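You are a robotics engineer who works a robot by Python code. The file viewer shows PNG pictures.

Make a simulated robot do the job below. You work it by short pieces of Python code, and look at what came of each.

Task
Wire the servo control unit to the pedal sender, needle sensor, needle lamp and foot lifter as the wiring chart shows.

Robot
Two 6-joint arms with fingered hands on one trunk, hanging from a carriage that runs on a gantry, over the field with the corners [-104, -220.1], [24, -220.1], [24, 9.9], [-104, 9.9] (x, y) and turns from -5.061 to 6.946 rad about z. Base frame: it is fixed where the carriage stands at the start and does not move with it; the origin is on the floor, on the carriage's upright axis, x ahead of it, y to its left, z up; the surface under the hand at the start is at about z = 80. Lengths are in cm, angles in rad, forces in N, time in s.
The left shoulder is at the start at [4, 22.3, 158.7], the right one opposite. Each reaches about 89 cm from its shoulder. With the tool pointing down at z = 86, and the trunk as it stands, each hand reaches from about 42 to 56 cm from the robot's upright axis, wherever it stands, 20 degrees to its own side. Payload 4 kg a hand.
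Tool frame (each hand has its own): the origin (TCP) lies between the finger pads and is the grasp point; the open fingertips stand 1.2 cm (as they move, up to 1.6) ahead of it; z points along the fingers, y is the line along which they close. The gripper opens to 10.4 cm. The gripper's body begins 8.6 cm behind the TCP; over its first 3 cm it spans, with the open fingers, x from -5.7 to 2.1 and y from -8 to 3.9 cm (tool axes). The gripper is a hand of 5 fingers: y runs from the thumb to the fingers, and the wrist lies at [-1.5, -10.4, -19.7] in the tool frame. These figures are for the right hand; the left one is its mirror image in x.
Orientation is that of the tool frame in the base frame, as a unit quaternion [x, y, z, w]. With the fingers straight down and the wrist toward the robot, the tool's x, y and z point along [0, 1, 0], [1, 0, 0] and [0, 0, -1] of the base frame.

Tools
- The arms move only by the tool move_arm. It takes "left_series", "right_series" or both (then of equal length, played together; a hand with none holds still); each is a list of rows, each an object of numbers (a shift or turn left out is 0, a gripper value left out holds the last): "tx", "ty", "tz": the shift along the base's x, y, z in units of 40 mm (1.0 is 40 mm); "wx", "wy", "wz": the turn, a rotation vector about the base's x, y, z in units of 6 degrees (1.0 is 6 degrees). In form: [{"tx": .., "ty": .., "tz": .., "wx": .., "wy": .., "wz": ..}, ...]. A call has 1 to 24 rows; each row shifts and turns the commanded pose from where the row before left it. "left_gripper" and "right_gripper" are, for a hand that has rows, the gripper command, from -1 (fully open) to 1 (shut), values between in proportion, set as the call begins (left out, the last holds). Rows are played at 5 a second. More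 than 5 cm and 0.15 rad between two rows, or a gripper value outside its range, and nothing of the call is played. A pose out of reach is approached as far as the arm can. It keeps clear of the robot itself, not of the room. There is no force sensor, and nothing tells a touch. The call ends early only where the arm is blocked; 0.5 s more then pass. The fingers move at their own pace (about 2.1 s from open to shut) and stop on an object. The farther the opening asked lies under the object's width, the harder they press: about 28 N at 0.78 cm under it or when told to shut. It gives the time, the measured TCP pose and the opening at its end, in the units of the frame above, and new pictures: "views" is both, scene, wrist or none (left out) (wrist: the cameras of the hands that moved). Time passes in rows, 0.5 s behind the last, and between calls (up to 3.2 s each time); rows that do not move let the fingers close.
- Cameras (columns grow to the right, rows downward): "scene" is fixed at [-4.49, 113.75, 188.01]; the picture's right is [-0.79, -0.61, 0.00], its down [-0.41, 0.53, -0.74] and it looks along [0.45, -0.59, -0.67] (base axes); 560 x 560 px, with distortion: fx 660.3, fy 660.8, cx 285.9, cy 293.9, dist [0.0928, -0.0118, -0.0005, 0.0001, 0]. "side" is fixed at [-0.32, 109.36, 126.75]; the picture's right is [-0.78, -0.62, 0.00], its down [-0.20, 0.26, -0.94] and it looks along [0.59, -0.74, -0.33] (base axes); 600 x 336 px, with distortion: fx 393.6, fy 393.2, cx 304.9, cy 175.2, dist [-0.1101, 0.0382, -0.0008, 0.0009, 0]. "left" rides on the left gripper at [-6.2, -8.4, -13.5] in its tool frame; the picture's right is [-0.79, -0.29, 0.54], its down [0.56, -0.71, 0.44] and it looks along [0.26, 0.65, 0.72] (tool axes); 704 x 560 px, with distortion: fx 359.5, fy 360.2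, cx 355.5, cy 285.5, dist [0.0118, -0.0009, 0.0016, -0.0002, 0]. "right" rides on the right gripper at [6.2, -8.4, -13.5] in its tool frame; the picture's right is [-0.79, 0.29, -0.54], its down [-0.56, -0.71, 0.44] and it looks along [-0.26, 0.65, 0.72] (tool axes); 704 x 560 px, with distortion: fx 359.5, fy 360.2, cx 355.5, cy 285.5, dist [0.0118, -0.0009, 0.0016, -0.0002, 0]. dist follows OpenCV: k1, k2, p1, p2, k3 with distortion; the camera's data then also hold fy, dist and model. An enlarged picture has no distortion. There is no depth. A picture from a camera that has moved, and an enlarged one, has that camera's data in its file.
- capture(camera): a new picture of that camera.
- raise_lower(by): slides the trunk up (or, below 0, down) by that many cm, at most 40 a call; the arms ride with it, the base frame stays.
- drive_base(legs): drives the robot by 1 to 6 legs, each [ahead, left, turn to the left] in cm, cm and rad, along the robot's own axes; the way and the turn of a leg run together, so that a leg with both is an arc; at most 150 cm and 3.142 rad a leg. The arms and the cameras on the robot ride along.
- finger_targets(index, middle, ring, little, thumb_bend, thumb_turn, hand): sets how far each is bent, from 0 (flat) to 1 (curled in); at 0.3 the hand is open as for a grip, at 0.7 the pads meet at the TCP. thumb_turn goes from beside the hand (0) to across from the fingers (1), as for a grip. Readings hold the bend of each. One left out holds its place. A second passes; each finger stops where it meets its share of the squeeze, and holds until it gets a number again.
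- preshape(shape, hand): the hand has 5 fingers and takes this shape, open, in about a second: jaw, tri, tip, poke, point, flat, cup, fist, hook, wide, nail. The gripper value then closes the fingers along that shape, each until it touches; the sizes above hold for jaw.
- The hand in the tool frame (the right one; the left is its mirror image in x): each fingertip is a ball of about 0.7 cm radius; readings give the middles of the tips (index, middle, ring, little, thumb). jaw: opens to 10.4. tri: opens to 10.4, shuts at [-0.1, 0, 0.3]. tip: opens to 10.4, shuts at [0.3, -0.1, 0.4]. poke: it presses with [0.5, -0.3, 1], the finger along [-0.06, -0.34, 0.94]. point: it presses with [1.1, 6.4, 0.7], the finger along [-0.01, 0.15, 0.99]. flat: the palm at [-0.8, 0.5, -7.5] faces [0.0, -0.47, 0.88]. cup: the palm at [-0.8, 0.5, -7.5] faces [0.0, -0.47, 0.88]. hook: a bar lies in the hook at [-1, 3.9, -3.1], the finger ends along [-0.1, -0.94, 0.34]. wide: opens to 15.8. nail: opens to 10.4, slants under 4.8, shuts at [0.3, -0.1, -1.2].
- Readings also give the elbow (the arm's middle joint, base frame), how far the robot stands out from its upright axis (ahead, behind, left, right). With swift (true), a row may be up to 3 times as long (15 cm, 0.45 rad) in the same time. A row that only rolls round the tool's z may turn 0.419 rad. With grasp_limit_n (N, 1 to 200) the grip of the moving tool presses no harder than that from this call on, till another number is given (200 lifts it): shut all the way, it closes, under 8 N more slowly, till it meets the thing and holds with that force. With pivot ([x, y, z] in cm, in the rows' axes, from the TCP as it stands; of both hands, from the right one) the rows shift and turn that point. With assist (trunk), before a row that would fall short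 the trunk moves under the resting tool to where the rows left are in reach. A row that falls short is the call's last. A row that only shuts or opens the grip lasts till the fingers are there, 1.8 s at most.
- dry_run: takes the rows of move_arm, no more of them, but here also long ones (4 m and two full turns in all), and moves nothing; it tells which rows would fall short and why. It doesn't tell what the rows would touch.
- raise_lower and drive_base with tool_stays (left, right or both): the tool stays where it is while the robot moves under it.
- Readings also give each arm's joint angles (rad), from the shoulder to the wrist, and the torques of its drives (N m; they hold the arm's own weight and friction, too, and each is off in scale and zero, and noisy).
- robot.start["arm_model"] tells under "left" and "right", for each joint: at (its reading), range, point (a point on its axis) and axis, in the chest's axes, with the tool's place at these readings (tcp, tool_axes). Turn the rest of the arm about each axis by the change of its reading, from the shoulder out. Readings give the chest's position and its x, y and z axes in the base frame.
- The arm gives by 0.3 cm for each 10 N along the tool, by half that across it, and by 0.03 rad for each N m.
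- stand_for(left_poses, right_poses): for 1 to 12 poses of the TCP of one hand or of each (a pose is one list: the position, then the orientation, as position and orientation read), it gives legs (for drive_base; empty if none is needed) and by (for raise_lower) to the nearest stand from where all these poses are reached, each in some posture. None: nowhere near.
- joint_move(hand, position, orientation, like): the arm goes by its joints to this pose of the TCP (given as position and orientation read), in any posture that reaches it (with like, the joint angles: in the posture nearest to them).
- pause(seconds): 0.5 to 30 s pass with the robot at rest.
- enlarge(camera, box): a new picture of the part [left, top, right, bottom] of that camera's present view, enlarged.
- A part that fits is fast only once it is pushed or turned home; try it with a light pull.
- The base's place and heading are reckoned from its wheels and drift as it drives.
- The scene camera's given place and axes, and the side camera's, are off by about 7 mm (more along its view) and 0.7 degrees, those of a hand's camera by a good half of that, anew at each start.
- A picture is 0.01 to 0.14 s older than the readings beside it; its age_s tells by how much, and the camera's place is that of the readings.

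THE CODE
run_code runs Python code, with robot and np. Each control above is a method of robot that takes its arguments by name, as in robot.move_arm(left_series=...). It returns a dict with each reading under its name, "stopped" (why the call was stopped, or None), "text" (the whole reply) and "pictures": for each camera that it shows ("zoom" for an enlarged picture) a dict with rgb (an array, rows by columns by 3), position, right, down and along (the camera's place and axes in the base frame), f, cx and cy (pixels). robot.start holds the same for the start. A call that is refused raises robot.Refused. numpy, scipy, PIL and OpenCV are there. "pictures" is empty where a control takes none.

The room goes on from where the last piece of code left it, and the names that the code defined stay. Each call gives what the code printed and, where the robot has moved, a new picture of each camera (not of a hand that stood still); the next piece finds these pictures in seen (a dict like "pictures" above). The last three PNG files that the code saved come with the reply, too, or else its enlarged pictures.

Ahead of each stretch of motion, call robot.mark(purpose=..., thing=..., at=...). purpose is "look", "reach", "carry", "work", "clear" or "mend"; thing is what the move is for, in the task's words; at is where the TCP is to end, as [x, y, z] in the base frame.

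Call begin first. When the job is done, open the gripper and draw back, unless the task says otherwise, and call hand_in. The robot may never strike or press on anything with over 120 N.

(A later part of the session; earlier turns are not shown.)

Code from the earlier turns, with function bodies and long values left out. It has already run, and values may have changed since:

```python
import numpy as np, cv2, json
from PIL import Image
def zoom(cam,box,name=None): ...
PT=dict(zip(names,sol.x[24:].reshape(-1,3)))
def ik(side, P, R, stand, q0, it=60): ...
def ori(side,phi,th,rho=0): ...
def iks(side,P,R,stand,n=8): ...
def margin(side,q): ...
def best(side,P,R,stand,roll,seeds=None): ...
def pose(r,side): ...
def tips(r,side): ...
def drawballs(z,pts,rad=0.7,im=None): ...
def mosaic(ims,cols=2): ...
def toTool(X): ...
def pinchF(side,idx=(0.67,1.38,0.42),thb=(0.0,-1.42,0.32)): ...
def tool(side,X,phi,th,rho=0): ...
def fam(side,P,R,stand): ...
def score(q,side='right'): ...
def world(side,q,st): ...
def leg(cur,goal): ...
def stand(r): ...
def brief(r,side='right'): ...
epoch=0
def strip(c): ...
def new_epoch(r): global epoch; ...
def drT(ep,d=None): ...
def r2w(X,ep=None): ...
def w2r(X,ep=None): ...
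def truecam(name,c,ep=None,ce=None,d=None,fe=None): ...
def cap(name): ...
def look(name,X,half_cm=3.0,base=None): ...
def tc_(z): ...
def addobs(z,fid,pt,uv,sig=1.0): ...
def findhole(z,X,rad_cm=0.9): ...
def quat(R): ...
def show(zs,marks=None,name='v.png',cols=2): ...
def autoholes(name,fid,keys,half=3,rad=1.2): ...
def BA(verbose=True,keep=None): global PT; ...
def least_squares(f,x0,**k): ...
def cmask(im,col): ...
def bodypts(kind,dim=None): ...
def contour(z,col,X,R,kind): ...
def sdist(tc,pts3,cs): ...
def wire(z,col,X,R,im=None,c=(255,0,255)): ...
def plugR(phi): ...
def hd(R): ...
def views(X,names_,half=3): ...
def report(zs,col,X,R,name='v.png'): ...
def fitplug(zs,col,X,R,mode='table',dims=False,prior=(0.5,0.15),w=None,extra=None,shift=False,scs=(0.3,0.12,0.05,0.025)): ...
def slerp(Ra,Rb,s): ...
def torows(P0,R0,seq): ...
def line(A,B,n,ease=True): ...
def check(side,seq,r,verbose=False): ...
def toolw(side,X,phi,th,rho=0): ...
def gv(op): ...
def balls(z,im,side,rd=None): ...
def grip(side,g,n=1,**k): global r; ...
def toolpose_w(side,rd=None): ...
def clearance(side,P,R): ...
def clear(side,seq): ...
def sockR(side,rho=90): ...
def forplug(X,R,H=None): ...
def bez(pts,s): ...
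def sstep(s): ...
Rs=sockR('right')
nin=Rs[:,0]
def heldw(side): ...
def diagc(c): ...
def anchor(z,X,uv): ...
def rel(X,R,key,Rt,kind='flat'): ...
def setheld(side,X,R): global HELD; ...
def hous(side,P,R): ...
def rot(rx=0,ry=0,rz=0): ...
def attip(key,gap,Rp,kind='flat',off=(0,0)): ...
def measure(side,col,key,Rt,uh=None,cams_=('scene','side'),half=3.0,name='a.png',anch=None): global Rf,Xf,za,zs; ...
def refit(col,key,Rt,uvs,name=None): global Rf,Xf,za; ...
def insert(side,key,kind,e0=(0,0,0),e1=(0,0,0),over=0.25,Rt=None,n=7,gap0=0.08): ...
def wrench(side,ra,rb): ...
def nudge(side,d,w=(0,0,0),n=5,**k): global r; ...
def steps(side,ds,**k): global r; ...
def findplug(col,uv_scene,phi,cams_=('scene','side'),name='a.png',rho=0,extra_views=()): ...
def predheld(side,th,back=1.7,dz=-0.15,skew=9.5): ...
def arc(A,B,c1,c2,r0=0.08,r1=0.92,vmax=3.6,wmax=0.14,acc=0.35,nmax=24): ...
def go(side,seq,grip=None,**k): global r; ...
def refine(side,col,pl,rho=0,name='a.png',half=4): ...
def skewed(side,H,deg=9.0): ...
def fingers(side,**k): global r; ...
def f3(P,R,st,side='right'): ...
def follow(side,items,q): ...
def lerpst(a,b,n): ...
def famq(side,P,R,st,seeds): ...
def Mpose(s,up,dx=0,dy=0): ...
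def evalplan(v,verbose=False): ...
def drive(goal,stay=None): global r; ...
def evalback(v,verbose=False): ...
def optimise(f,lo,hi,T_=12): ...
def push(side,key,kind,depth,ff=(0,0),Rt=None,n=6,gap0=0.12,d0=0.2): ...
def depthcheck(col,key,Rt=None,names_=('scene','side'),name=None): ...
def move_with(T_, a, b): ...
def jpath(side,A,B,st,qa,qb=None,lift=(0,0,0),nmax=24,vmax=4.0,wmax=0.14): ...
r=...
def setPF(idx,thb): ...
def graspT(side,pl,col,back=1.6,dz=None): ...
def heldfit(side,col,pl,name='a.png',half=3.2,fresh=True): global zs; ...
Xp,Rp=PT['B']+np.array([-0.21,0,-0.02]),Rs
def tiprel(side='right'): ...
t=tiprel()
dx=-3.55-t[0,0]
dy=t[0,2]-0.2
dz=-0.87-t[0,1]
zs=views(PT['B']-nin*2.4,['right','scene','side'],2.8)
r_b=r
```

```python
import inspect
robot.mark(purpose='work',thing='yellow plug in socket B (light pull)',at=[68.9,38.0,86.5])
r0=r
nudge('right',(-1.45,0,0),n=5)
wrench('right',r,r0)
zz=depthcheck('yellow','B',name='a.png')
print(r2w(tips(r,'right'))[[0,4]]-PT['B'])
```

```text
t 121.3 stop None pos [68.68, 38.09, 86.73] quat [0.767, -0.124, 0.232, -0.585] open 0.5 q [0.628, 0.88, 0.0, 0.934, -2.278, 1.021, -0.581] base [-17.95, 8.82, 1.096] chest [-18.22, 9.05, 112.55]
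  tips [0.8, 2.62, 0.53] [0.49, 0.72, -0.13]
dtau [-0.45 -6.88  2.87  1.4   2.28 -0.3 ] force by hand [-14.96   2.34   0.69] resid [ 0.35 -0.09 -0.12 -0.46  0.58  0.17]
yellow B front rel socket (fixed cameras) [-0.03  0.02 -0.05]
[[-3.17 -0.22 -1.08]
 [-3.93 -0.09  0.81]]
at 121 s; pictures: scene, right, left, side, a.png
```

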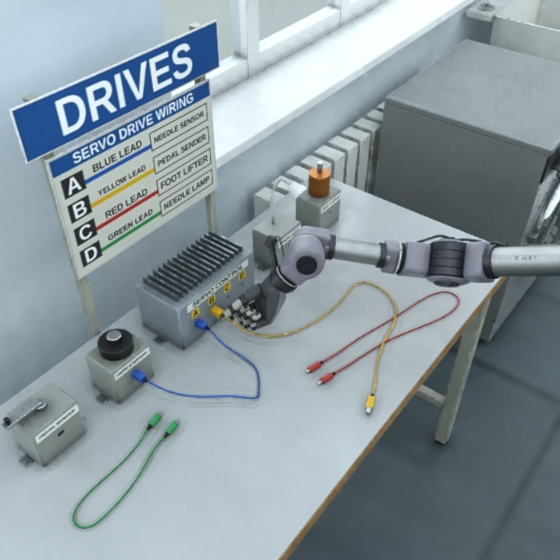

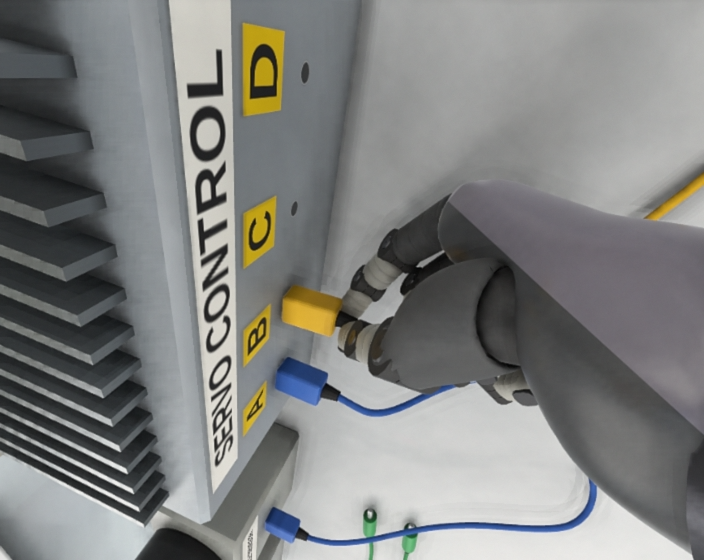

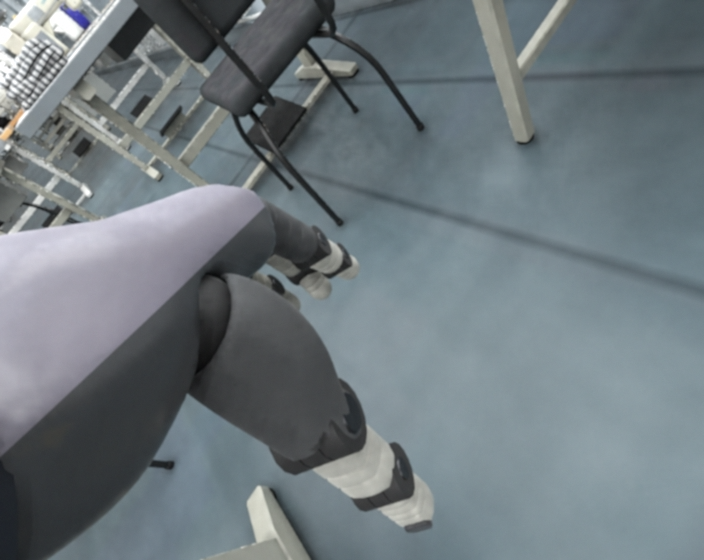

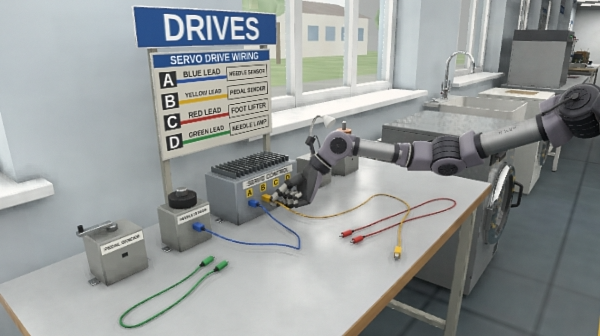

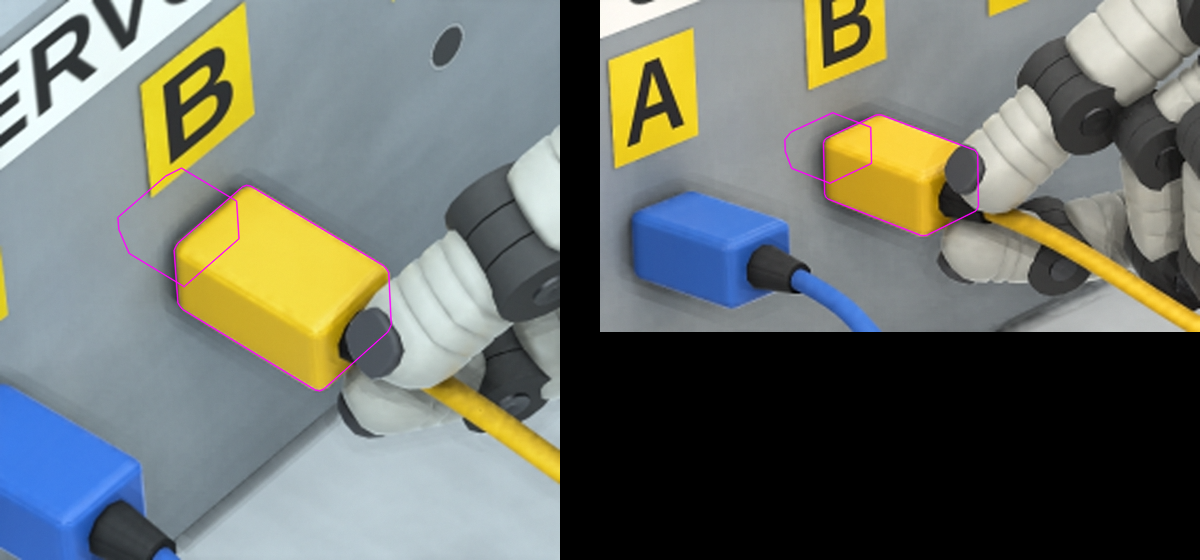

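```python
r0=r
nudge('right',(-0.4,0,0),n=2)
wrench('right',r,r0)
zz=depthcheck('yellow','B',name='a.png')
print(r2w(tips(r,'right'))[[0,4]]-PT['B'])
```

```text
t 122.0 stop None pos [68.38, 38.0, 86.72] quat [0.768, -0.124, 0.231, -0.585] open 0.28 q [0.616, 0.883, 0.0, 0.955, -2.279, 1.025, -0.564] base [-17.97, 8.82, 1.096] chest [-18.2, 9.05, 112.54]
  tips [0.82, 2.37, 0.41] [0.59, 0.65, -0.01]
dtau [-0.52 -0.69  0.69  0.32  0.03 -0.03] force by hand [-3.33 -0.85  0.52] resid [-0.25  0.04  0.22  0.02 -0.36  0.04]
yellow B front rel socket (fixed cameras) [-0.04  0.01 -0.04]
[[-3.54 -0.35 -0.82]
 [-4.09 -0.1   0.86]]
at 122 s; pictures: scene, side, a.png
```

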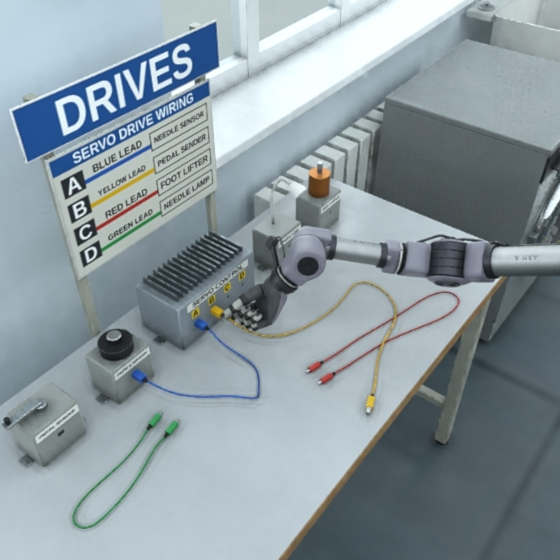

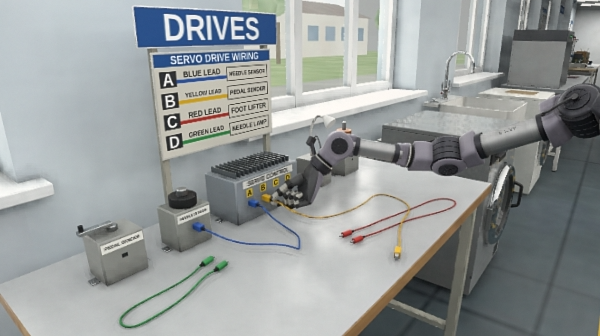

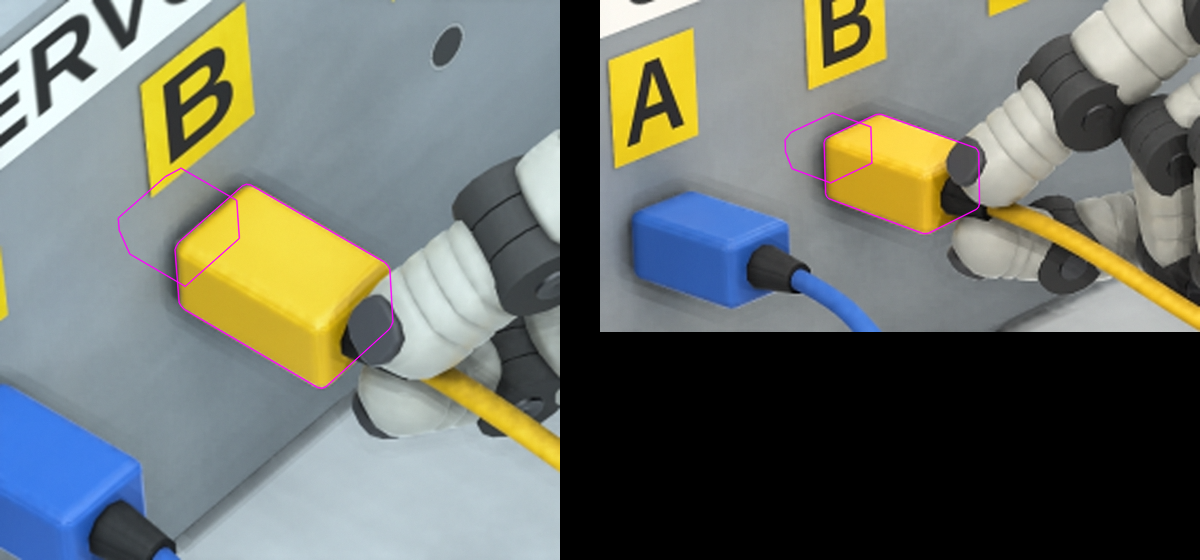

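```python
robot.mark(purpose='clear',thing='yellow plug in socket B',at=[66.5,34.5,86.5])
fingers('right',thumb_bend=0.60)
print(r2w(tips(r,'right'))[[0,4]]-PT['B'])
y2=findplug('yellow',(370,402),115,name='a.png')
c=cap('scene'); z=zoom('scene',[180,250,480,440]); Image.fromarray(z['rgb']).save('b.png')
```

```text
t 122.9 None open 2.68 bend [0.56, 0.93, 0.95, 0.96, 0.62, 0.94] tips [0.78, 2.6, 0.38] [0.97, -1.71, 0.28]
[[-3.64 -0.39 -1.06]
 [-3.87  0.67  3.11]]
yellow [32.23 36.5  80.73] 110.7
at 123 s; pictures: scene, right, side, a.png, b.png
```

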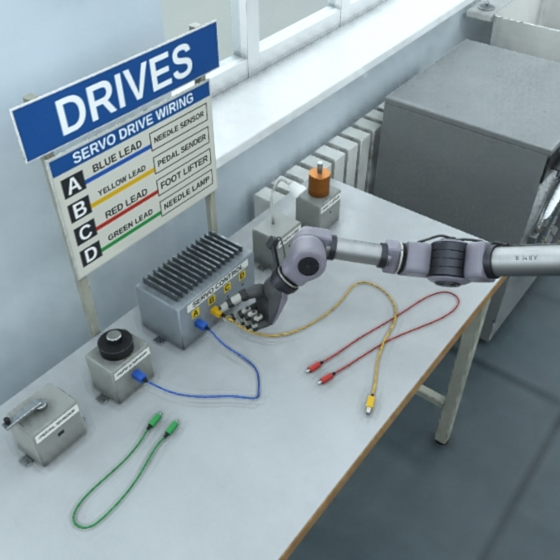

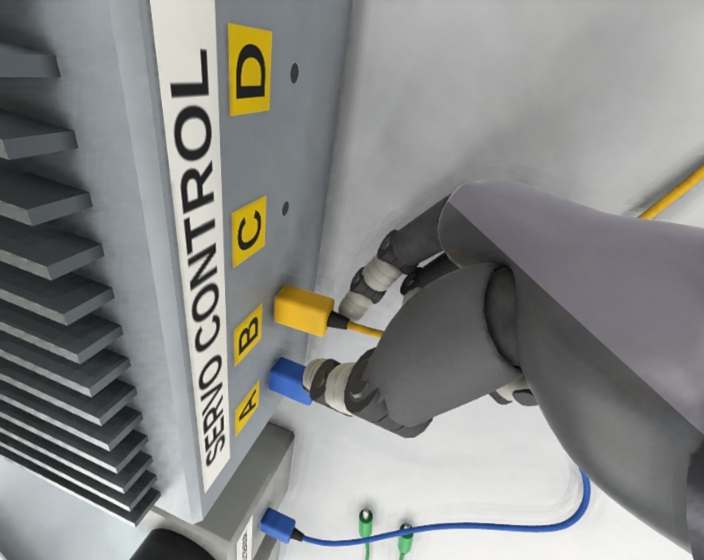

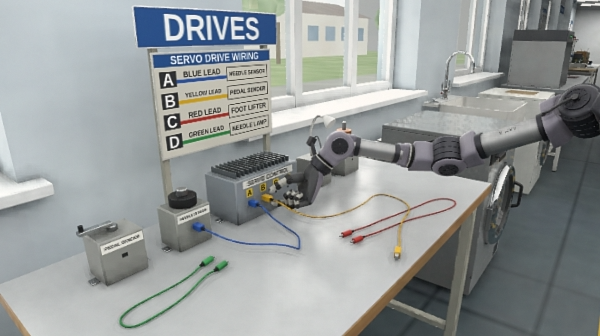

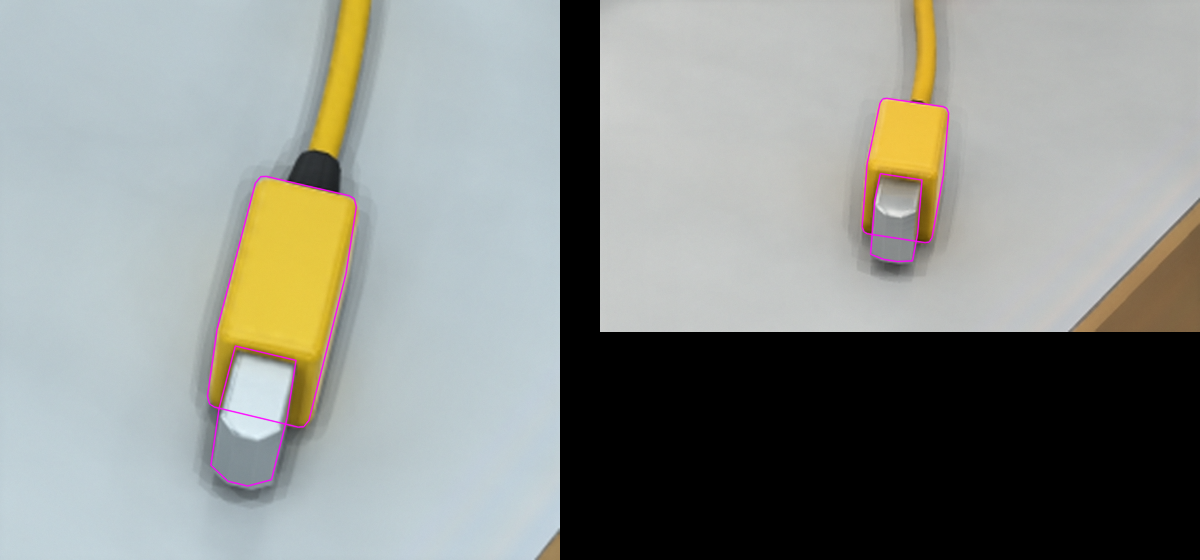

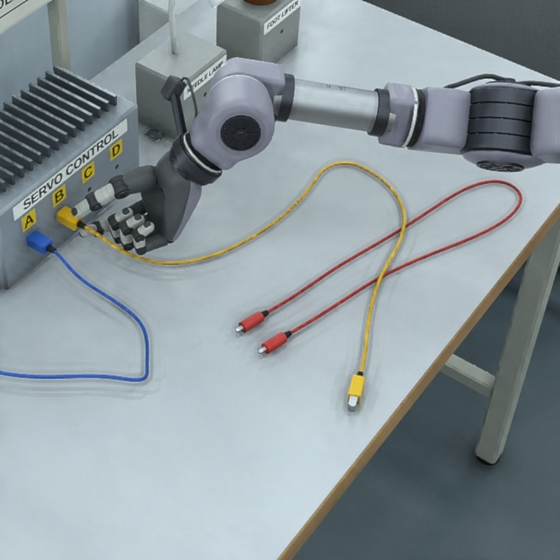

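```python
G=graspT('right',y2,'yellow',back=1.6)
st=stand(r); print(st,G[0])
q=f3(*G,st); print(q,score(q))
for dx in (-6,-3,0,3):
  for h in (0.95,1.1,1.25,1.4):
    print(dx,h,[round(score(f3(*G,(st[0]+dx,st[1],h,z))),2) for z in (108,112.5,117,122)])
```

```text
(-18.25, 9.02, 1.096, 112.54) [32.62 34.05 80.91]
[-0.17  1.13  0.    2.23 -2.69  1.08 -1.53] 0.1698821934194532
-6 0.95 [np.float64(0.35), np.float64(0.29), np.float64(0.24), np.float64(0.19)]
-6 1.1 [np.float64(0.38), np.float64(0.29), np.float64(0.21), np.float64(0.14)]
-6 1.25 [-1, -1, -1, -1]
-6 1.4 [-1, -1, -1, -1]
-3 0.95 [np.float64(0.29), np.float64(0.23), np.float64(0.17), np.float64(0.12)]
-3 1.1 [np.float64(0.32), np.float64(0.23), np.float64(0.14), np.float64(0.06)]
-3 1.25 [-1, -1, -1, -1]
-3 1.4 [-1, -1, -1, -1]
0 0.95 [np.float64(0.23), np.float64(0.16), np.float64(0.1), np.float64(0.05)]
0 1.1 [np.float64(0.23), np.float64(0.17), np.float64(0.07), -1]
0 1.25 [-1, -1, -1, -1]
0 1.4 [-1, -1, -1, -1]
3 0.95 [np.float64(0.17), np.float64(0.09), np.float64(0.03), -1]
3 1.1 [np.float64(0.15), np.float64(0.11), np.float64(0.01), -1]
3 1.25 [-1, -1, -1, -1]
3 1.4 [-1, -1, -1, -1]
at 123 s; pictures: none, as the robot has not moved
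```

```python
def predH(side,pl,G):
    A,t=drT(epoch); Pw=r2w(G[0]); Rw=A@G[1]; return (Rw.T@(pl[0]-Pw),Rw.T@pl[1])
HELD=predH('right',y2,G); print(HELD)
T0=attip('pedal',3,Rs); T1=attip('pedal',-1.3,Rs); print(T1[0])
for x in (0,6,12,18):
  for h in (1.1,1.3,1.5,1.8):
    print(x,h,[round(min(score(f3(*T,(x,9.2,h,z))) for T in (T0,T1)),2) for z in (108,112.5,117,122)])
```

```text
(array([2.01, 0.51, 1.41]), array([[ 0.87,  0.06,  0.5 ],
       [ 0.01, -1.  ,  0.1 ],
       [ 0.5 , -0.08, -0.86]]))
[70.39 78.89 85.88]
0 1.1 [-1, -1, -1, -1]
0 1.3 [-1, -1, -1, -1]
0 1.5 [np.float64(0.04), np.float64(-0.02), -1, -1]
0 1.8 [np.float64(0.49), np.float64(0.42), np.float64(0.3), np.float64(0.09)]
6 1.1 [-1, -1, -1, -1]
6 1.3 [-1, -1, -1, -1]
6 1.5 [-1, -1, -1, -1]
6 1.8 [np.float64(0.38), np.float64(0.33), np.float64(0.27), np.float64(0.22)]
12 1.1 [-1, -1, -1, -1]
12 1.3 [-1, -1, -1, -1]
12 1.5 [-1, -1, -1, -1]
12 1.8 [np.float64(0.25), np.float64(0.2), np.float64(0.14), np.float64(0.07)]
18 1.1 [-1, -1, -1, -1]
18 1.3 [-1, -1, -1, -1]
18 1.5 [-1, -1, -1, -1]
18 1.8 [np.float64(0.12), np.float64(0.07), np.float64(0.01), -1]
at 123 s; pictures: none, as the robot has not moved
```

```python
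A=pose(r,'right'); qa=np.array(r['right_joint angles'])
A1=(A[0]+[-1.5,-3.2,0.0],A[1]); A2=(A[0]+[-4.5,-6.0,3.0],A[1])
Hv=(G[0]+[0,0,3.2],G[1]); Hv2=(G[0]+[0,0,6],G[1])
s0=line(A,A1,3,ease=False)+line(A1,A2,2,ease=False)
qb=f3(*Hv2,st)
s1=jpath('right',A2,Hv2,st,qa,qb,lift=(0,0,4),nmax=18)
seq=s0+s1+line(Hv2,Hv,2)
print(len(seq)); check('right',seq,r); clear('right',seq)
for P,R in seq: print(P.round(1),clearance('right',P,R))
for x in (-12,-6,0,4):
  for h in (1.7,1.85,2.0,2.15):
    print(x,h,[float(round(min(score(f3(*T,(x,9.2,h,z))) for T in (T0,T1)),2)) for z in (108,112.5,117)])
```

```text
24
check: margin 0.22 max dq 0.12 lowest elbow/wrist 96.4 end q [-0.13  1.23  0.    2.27 -2.61  1.12 -1.48]
table 2.58 part 2 row 0 | boxes 3.43 part 0 row 0 | end [ 3.34  1.   34.79 10.  ]
[67.8 37.  86.7] (np.float64(2.584920880030924), 2, np.float64(3.4296306274664206), 0)
[67.3 35.9 86.7] (np.float64(2.584920880030924), 2, np.float64(3.929292257228636), 0)
[66.8 34.8 86.7] (np.float64(2.584920880030924), 2, np.float64(4.428953886990851), 0)
[65.3 33.4 88.2] (np.float64(4.084920880030924), 2, np.float64(5.928509733606856), 0)
[63.8 32.  89.7] (np.float64(5.584920880030924), 2, np.float64(7.428065580222847), 0)
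[62.8 32.5 91. ] (np.float64(6.829526755352535), 4, np.float64(8.32295072906663), 0)
[61.2 33.3 92.1] (np.float64(7.935948434864403), 4, np.float64(9.847743860407217), 0)
[59.4 34.  92.9] (np.float64(8.722411487260306), 4, np.float64(11.48535352113596), 0)
[57.6 34.6 93.4] (np.float64(9.280125865399913), 4, np.float64(13.165256882043172), 7)
[55.7 35.1 93.6] (np.float64(9.538995838406725), 8, np.float64(14.576133914425446), 7)
[53.7 35.5 93.6] (np.float64(9.63565103603286), 8, np.float64(16.082379253894654), 7)
[51.8 35.9 93.4] (np.float64(9.623818716393961), 8, np.float64(17.67550721524215), 7)
[49.8 36.1 93. ] (np.float64(9.524735948467116), 8, np.float64(19.35021732257192), 7)
[47.7 36.2 92.5] (np.float64(9.357415196040256), 8, np.float64(21.050618839559142), 6)
[45.7 36.3 91.9] (np.float64(9.139329890638455), 8, np.float64(22.749072162119166), 6)
[43.7 36.2 91.2] (np.float64(8.886773674011215), 8, np.float64(24.54763896121126), 6)
[41.6 36.  90.5] (np.float64(8.615066022349785), 8, np.float64(26.450037137376228), 6)
[39.6 35.7 89.7] (np.float64(8.338737668901663), 8, np.float64(28.45799561760539), 6)
[37.5 35.4 88.9] (np.float64(8.071642847514289), 8, np.float64(30.389776328780503), 2)
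[35.5 34.9 88. ] (np.float64(7.338917881454958), 0, np.float64(32.2299484305495), 4)
[33.7 34.4 87.3] (np.float64(6.597096108965237), 1, np.float64(33.87029069351692), 4)
[32.6 34.  86.9] (np.float64(6.1381785869922165), 1, np.float64(34.794599894899996), 10)
[32.6 34.  85.5] (np.float64(4.738178586992211), 1, np.float64(34.794599894899996), 10)
[32.6 34.  84.1] (np.float64(3.33817858699222), 1, np.float64(34.794599894899996), 10)
-12 1.7 [-1.0, -1.0, -1.0]
-12 1.85 [-1.0, -1.0, -1.0]
-12 2.0 [-1.0, -1.0, -1.0]
-12 2.15 [-1.0, -1.0, -1.0]
-6 1.7 [-0.1, -1.0, -1.0]
-6 1.85 [0.11, -0.03, -1.0]
-6 2.0 [-1.0, -1.0, -0.17]
-6 2.15 [-1.0, -1.0, -1.0]
0 1.7 [0.3, 0.29, 0.21]
0 1.85 [0.16, 0.44, 0.33]
0 2.0 [-1.0, -1.0, 0.12]
0 2.15 [-1.0, -1.0, -1.0]
4 1.7 [0.24, 0.21, 0.19]
4 1.85 [0.15, 0.47, 0.4]
4 2.0 [-1.0, -1.0, -1.0]
4 2.15 [-1.0, -1.0, -1.0]
at 123 s; pictures: none, as the robot has not moved
```

```python
robot.mark(purpose='reach',thing='second yellow plug',at=[float(a) for a in G[0]])
go('right',seq)
fingers('right',index=0.585)
y2=refine('right','yellow',y2)
Xp,Rp=y2; tiprel()
depthcheck('yellow','B'); depthcheck('blue','A');
```

```text
t 128.2 stop None pos [32.73, 33.86, 84.02] quat [0.535, 0.804, 0.182, -0.186] open 3.14 q [-0.138, 1.253, 0.0, 2.269, -2.611, 1.103, -1.457] base [-17.97, 8.82, 1.096] chest [-18.25, 9.03, 112.54]
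  err [ 0.11 -0.19 -0.09] [-0.19  0.18  0.  ] tips [0.83, 2.45, 0.38] [0.71, -2.25, 0.32]
t 129.0 None open 2.92 bend [0.58, 0.93, 0.95, 0.96, 0.59, 0.95] tips [0.74, 2.17, 0.4] [0.71, -2.25, 0.32]
yellow [32.24 36.48 80.83] 110.9 shift [ 0.01 -0.02  0.1 ]
tips rel plug [[-1.78, -1.68, 3.45], [-1.87, 2.73, 3.1]]
yellow B front rel socket (fixed cameras) [-0.04  0.01 -0.03]
blue A front rel socket (fixed cameras) [-0.    0.01  0.01]
at 129 s; pictures: scene, right, side, a.png
```

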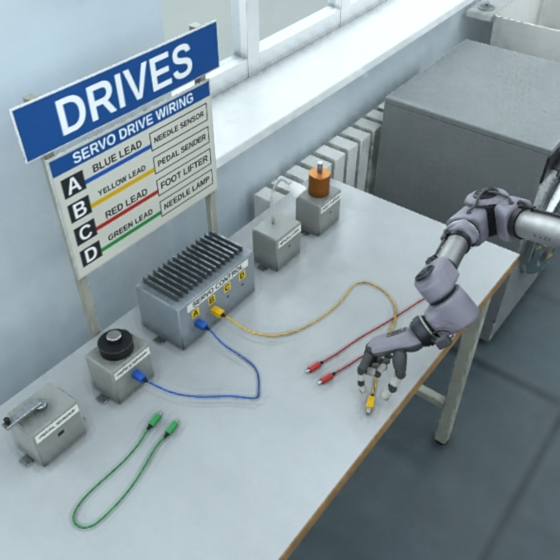

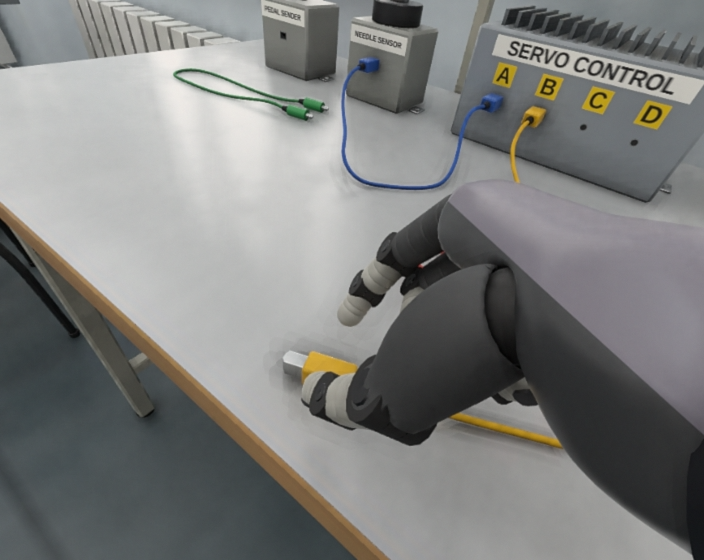

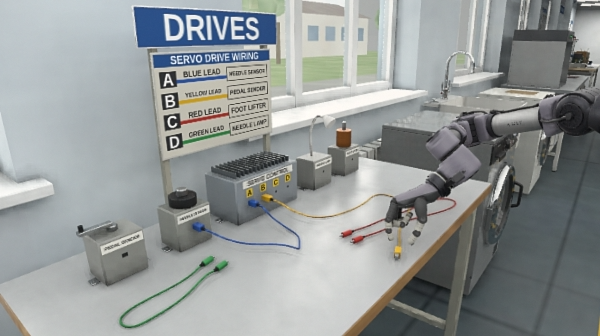

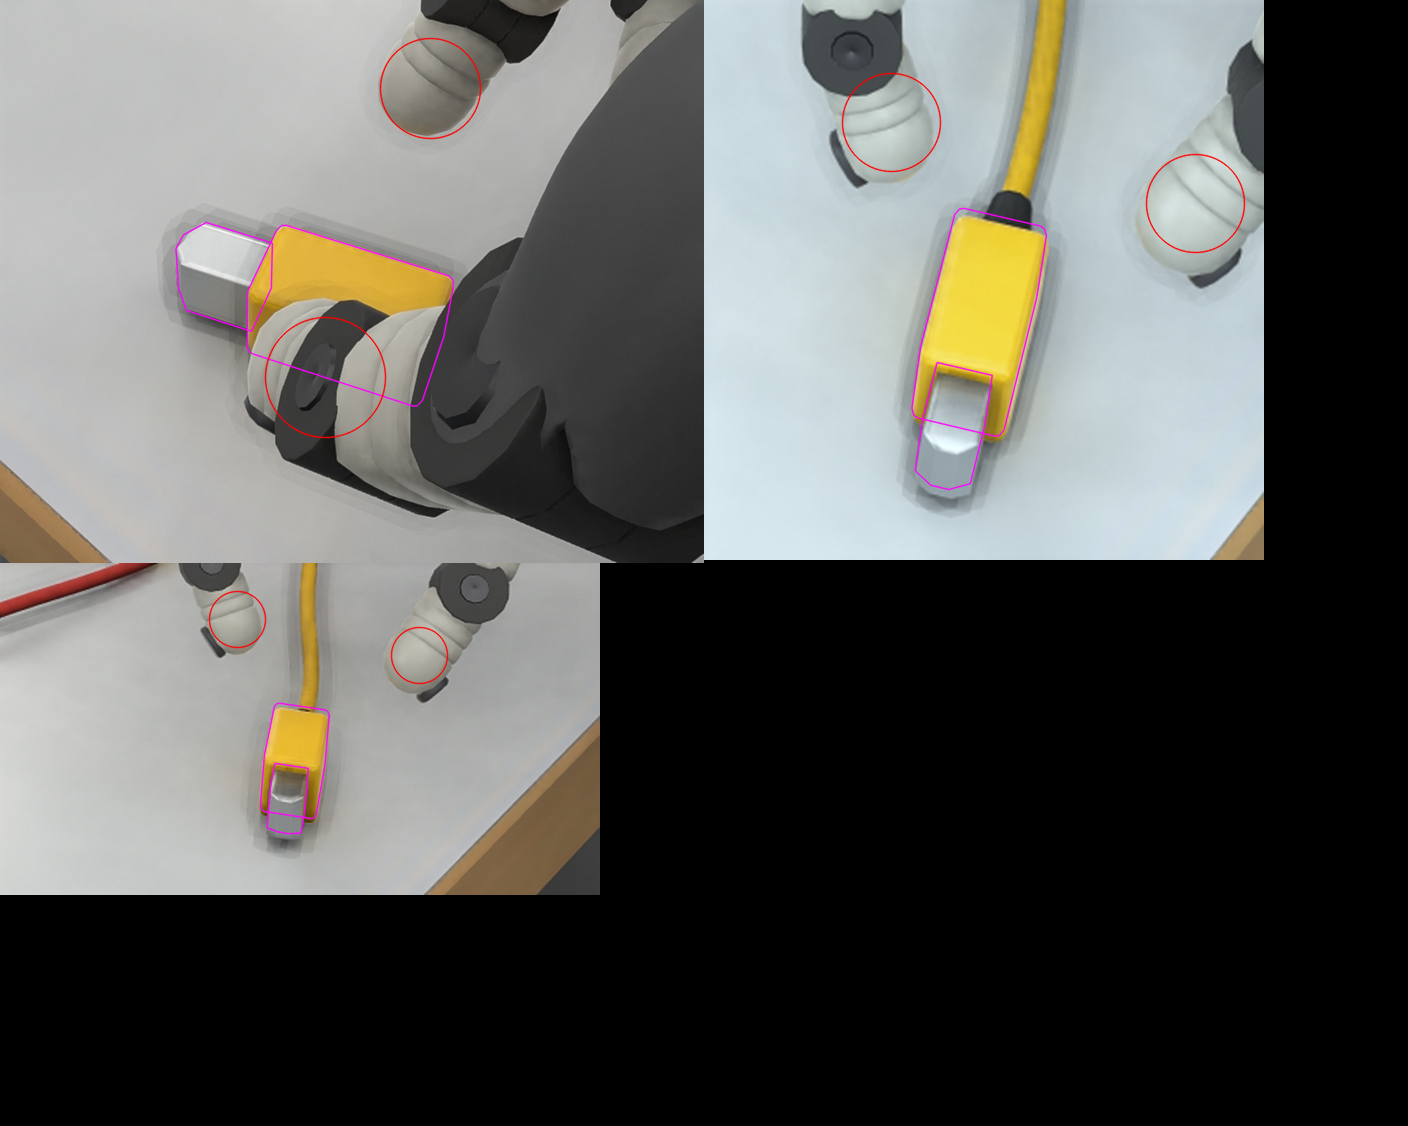

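```python
d1=Rp@np.array([0.08,0.0,-2.5]); d2=Rp@np.array([0.0,0.28,-0.55])
steps('right',[(d1,3),(d2,2)])
y2=refine('right','yellow',y2,half=3); Xp,Rp=y2; tiprel()
```

```text
t 130.5 stop None pos [32.36, 33.96, 81.08] quat [0.535, 0.803, 0.182, -0.187] open 2.91 q [-0.178, 1.143, 0.0, 2.243, -2.69, 1.087, -1.52] base [-17.97, 8.82, 1.096] chest [-18.23, 9.03, 112.55]
  tips [0.74, 2.17, 0.4] [0.91, -2.23, 0.32]
yellow [32.22 36.51 80.77] 110.9 shift [-0.02  0.03 -0.06]
tips rel plug [[-1.59, -1.37, 0.54], [-1.52, 3.02, 0.28]]
at 130 s; pictures: scene, right, side, a.png
```

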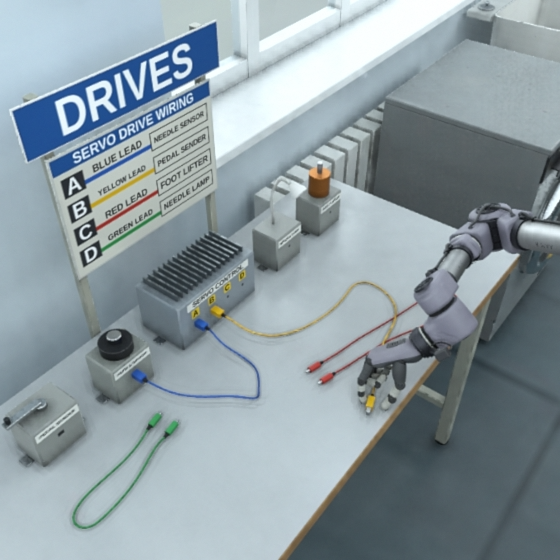

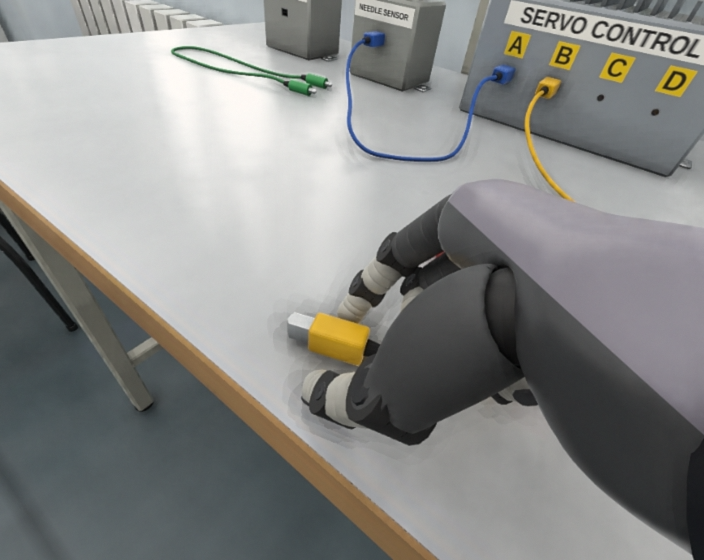

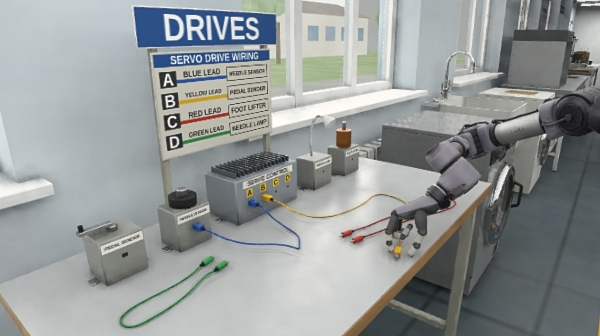

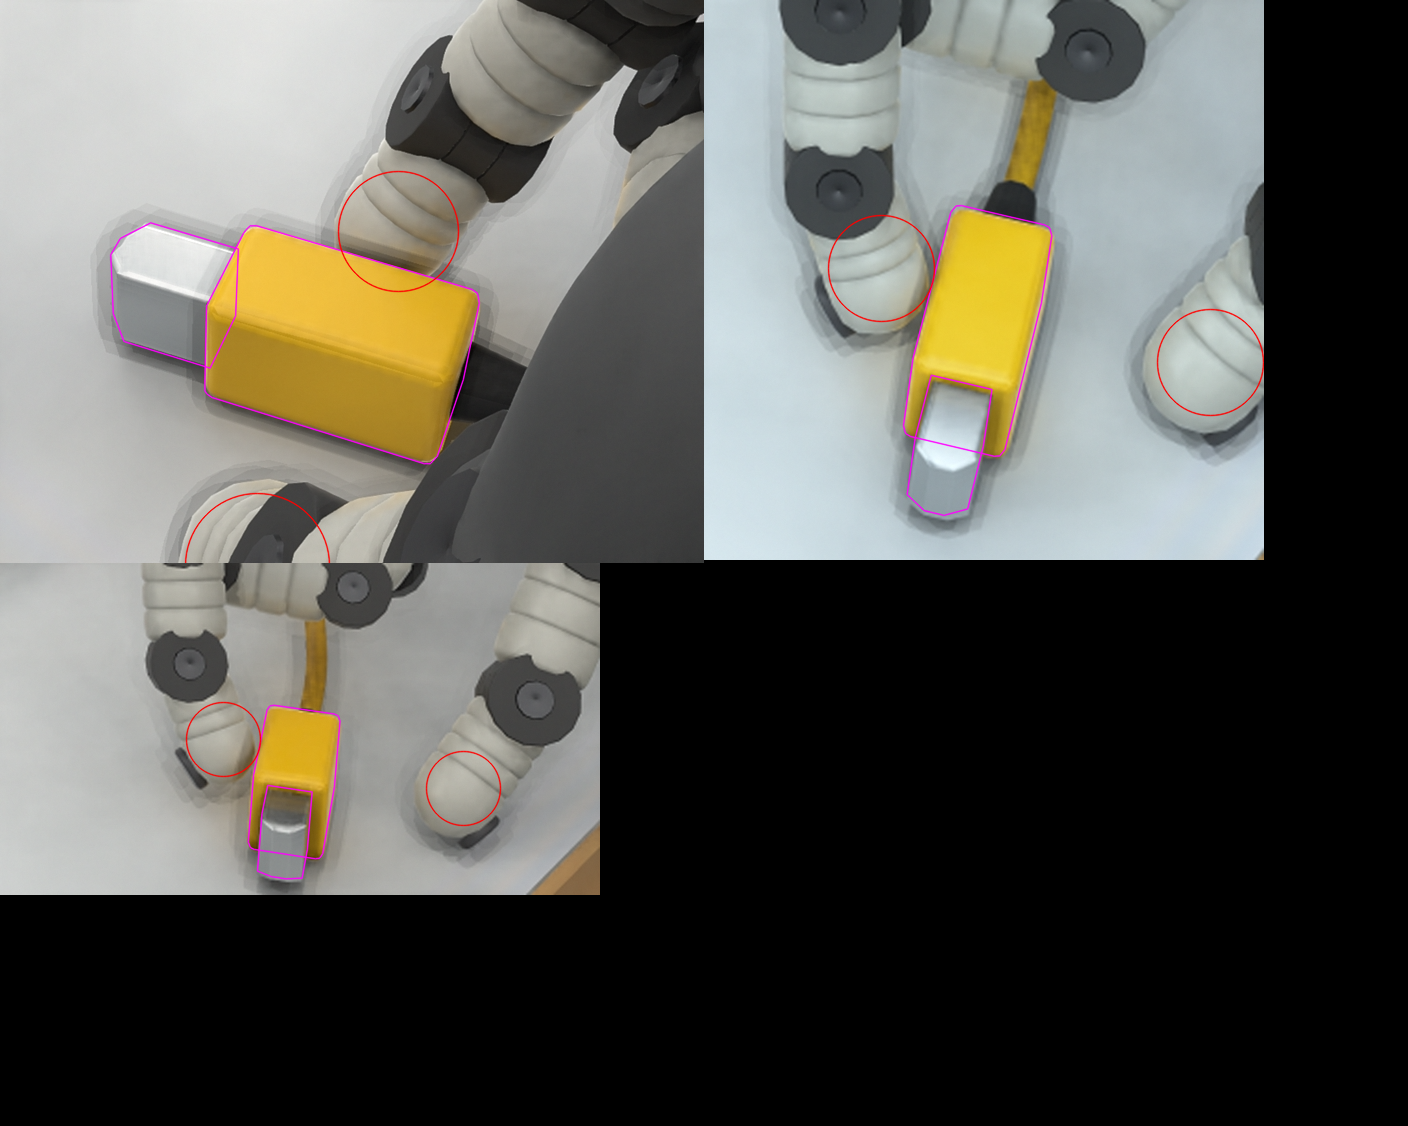

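```python
fingers('right',thumb_bend=0.745,thumb_turn=0.94)
h=heldfit('right','yellow',y2)
```

```text
t 131.8 None open 1.07 bend [0.59, 0.93, 0.95, 0.96, 0.72, 0.89] tips [0.73, 2.06, 0.36] [1.8, -0.26, 0.23]
[32.94 37.07 80.95] 81.8 z row [-0.04  0.29  0.96]
tips in plug frame [[-1.5  -1.19  0.53]
 [-1.93  1.31  0.21]]
at 132 s; pictures: scene, right, side, a.png
```

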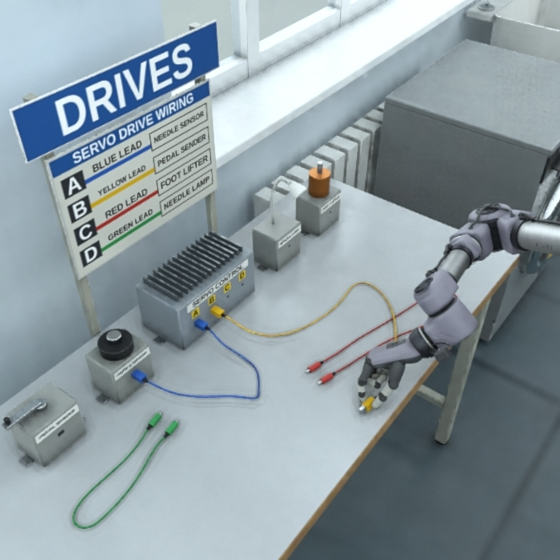

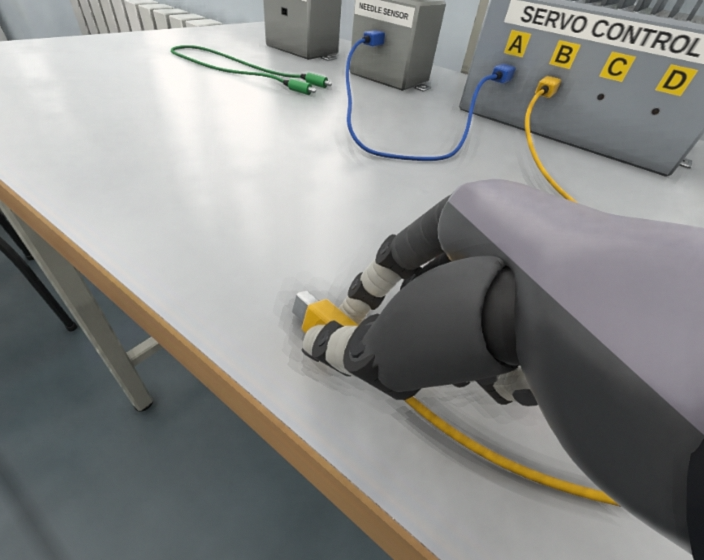

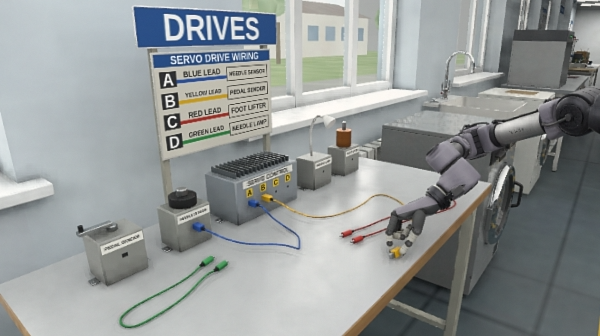

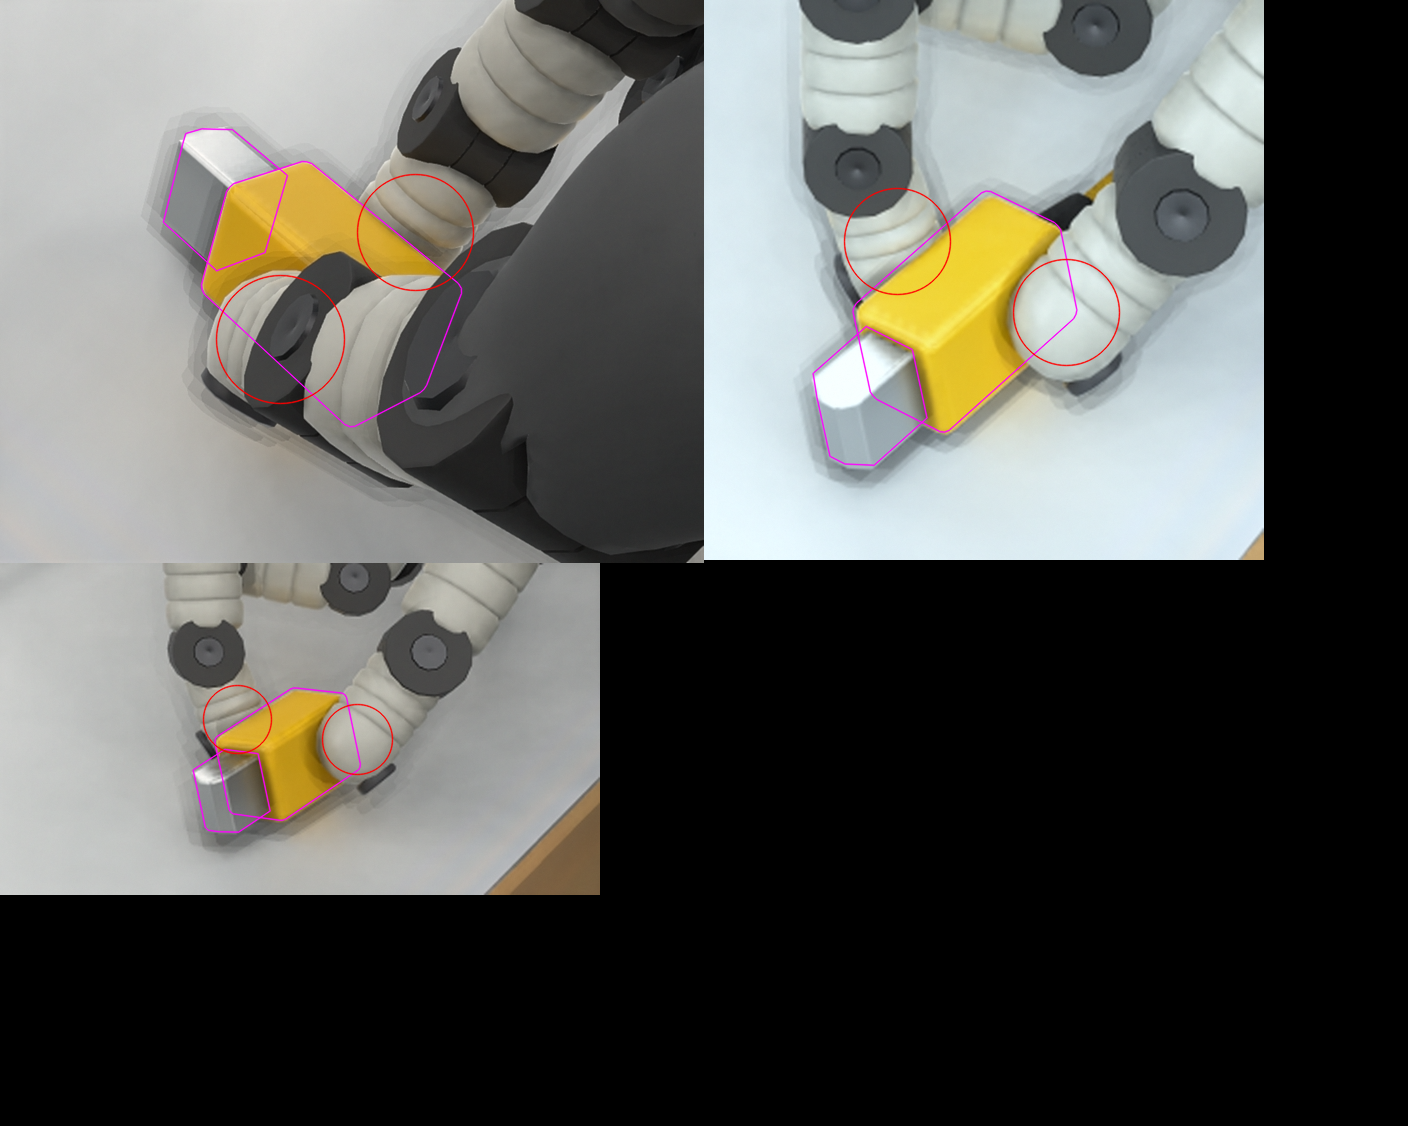

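```python
fingers('right',thumb_turn=0.965)
h=heldfit('right','yellow',h)
```

```text
t 133.0 None open 0.92 bend [0.52, 0.93, 0.95, 0.96, 0.7, 1.0] tips [0.81, 2.97, 0.46] [0.33, 0.64, -0.04]
[32.89 36.58 80.95] 127.2 z row [-0.01 -0.06  1.  ]
tips in plug frame [[-1.74 -1.11  0.17]
 [-1.73  1.32  0.31]]
at 133 s; pictures: scene, side, a.png
```

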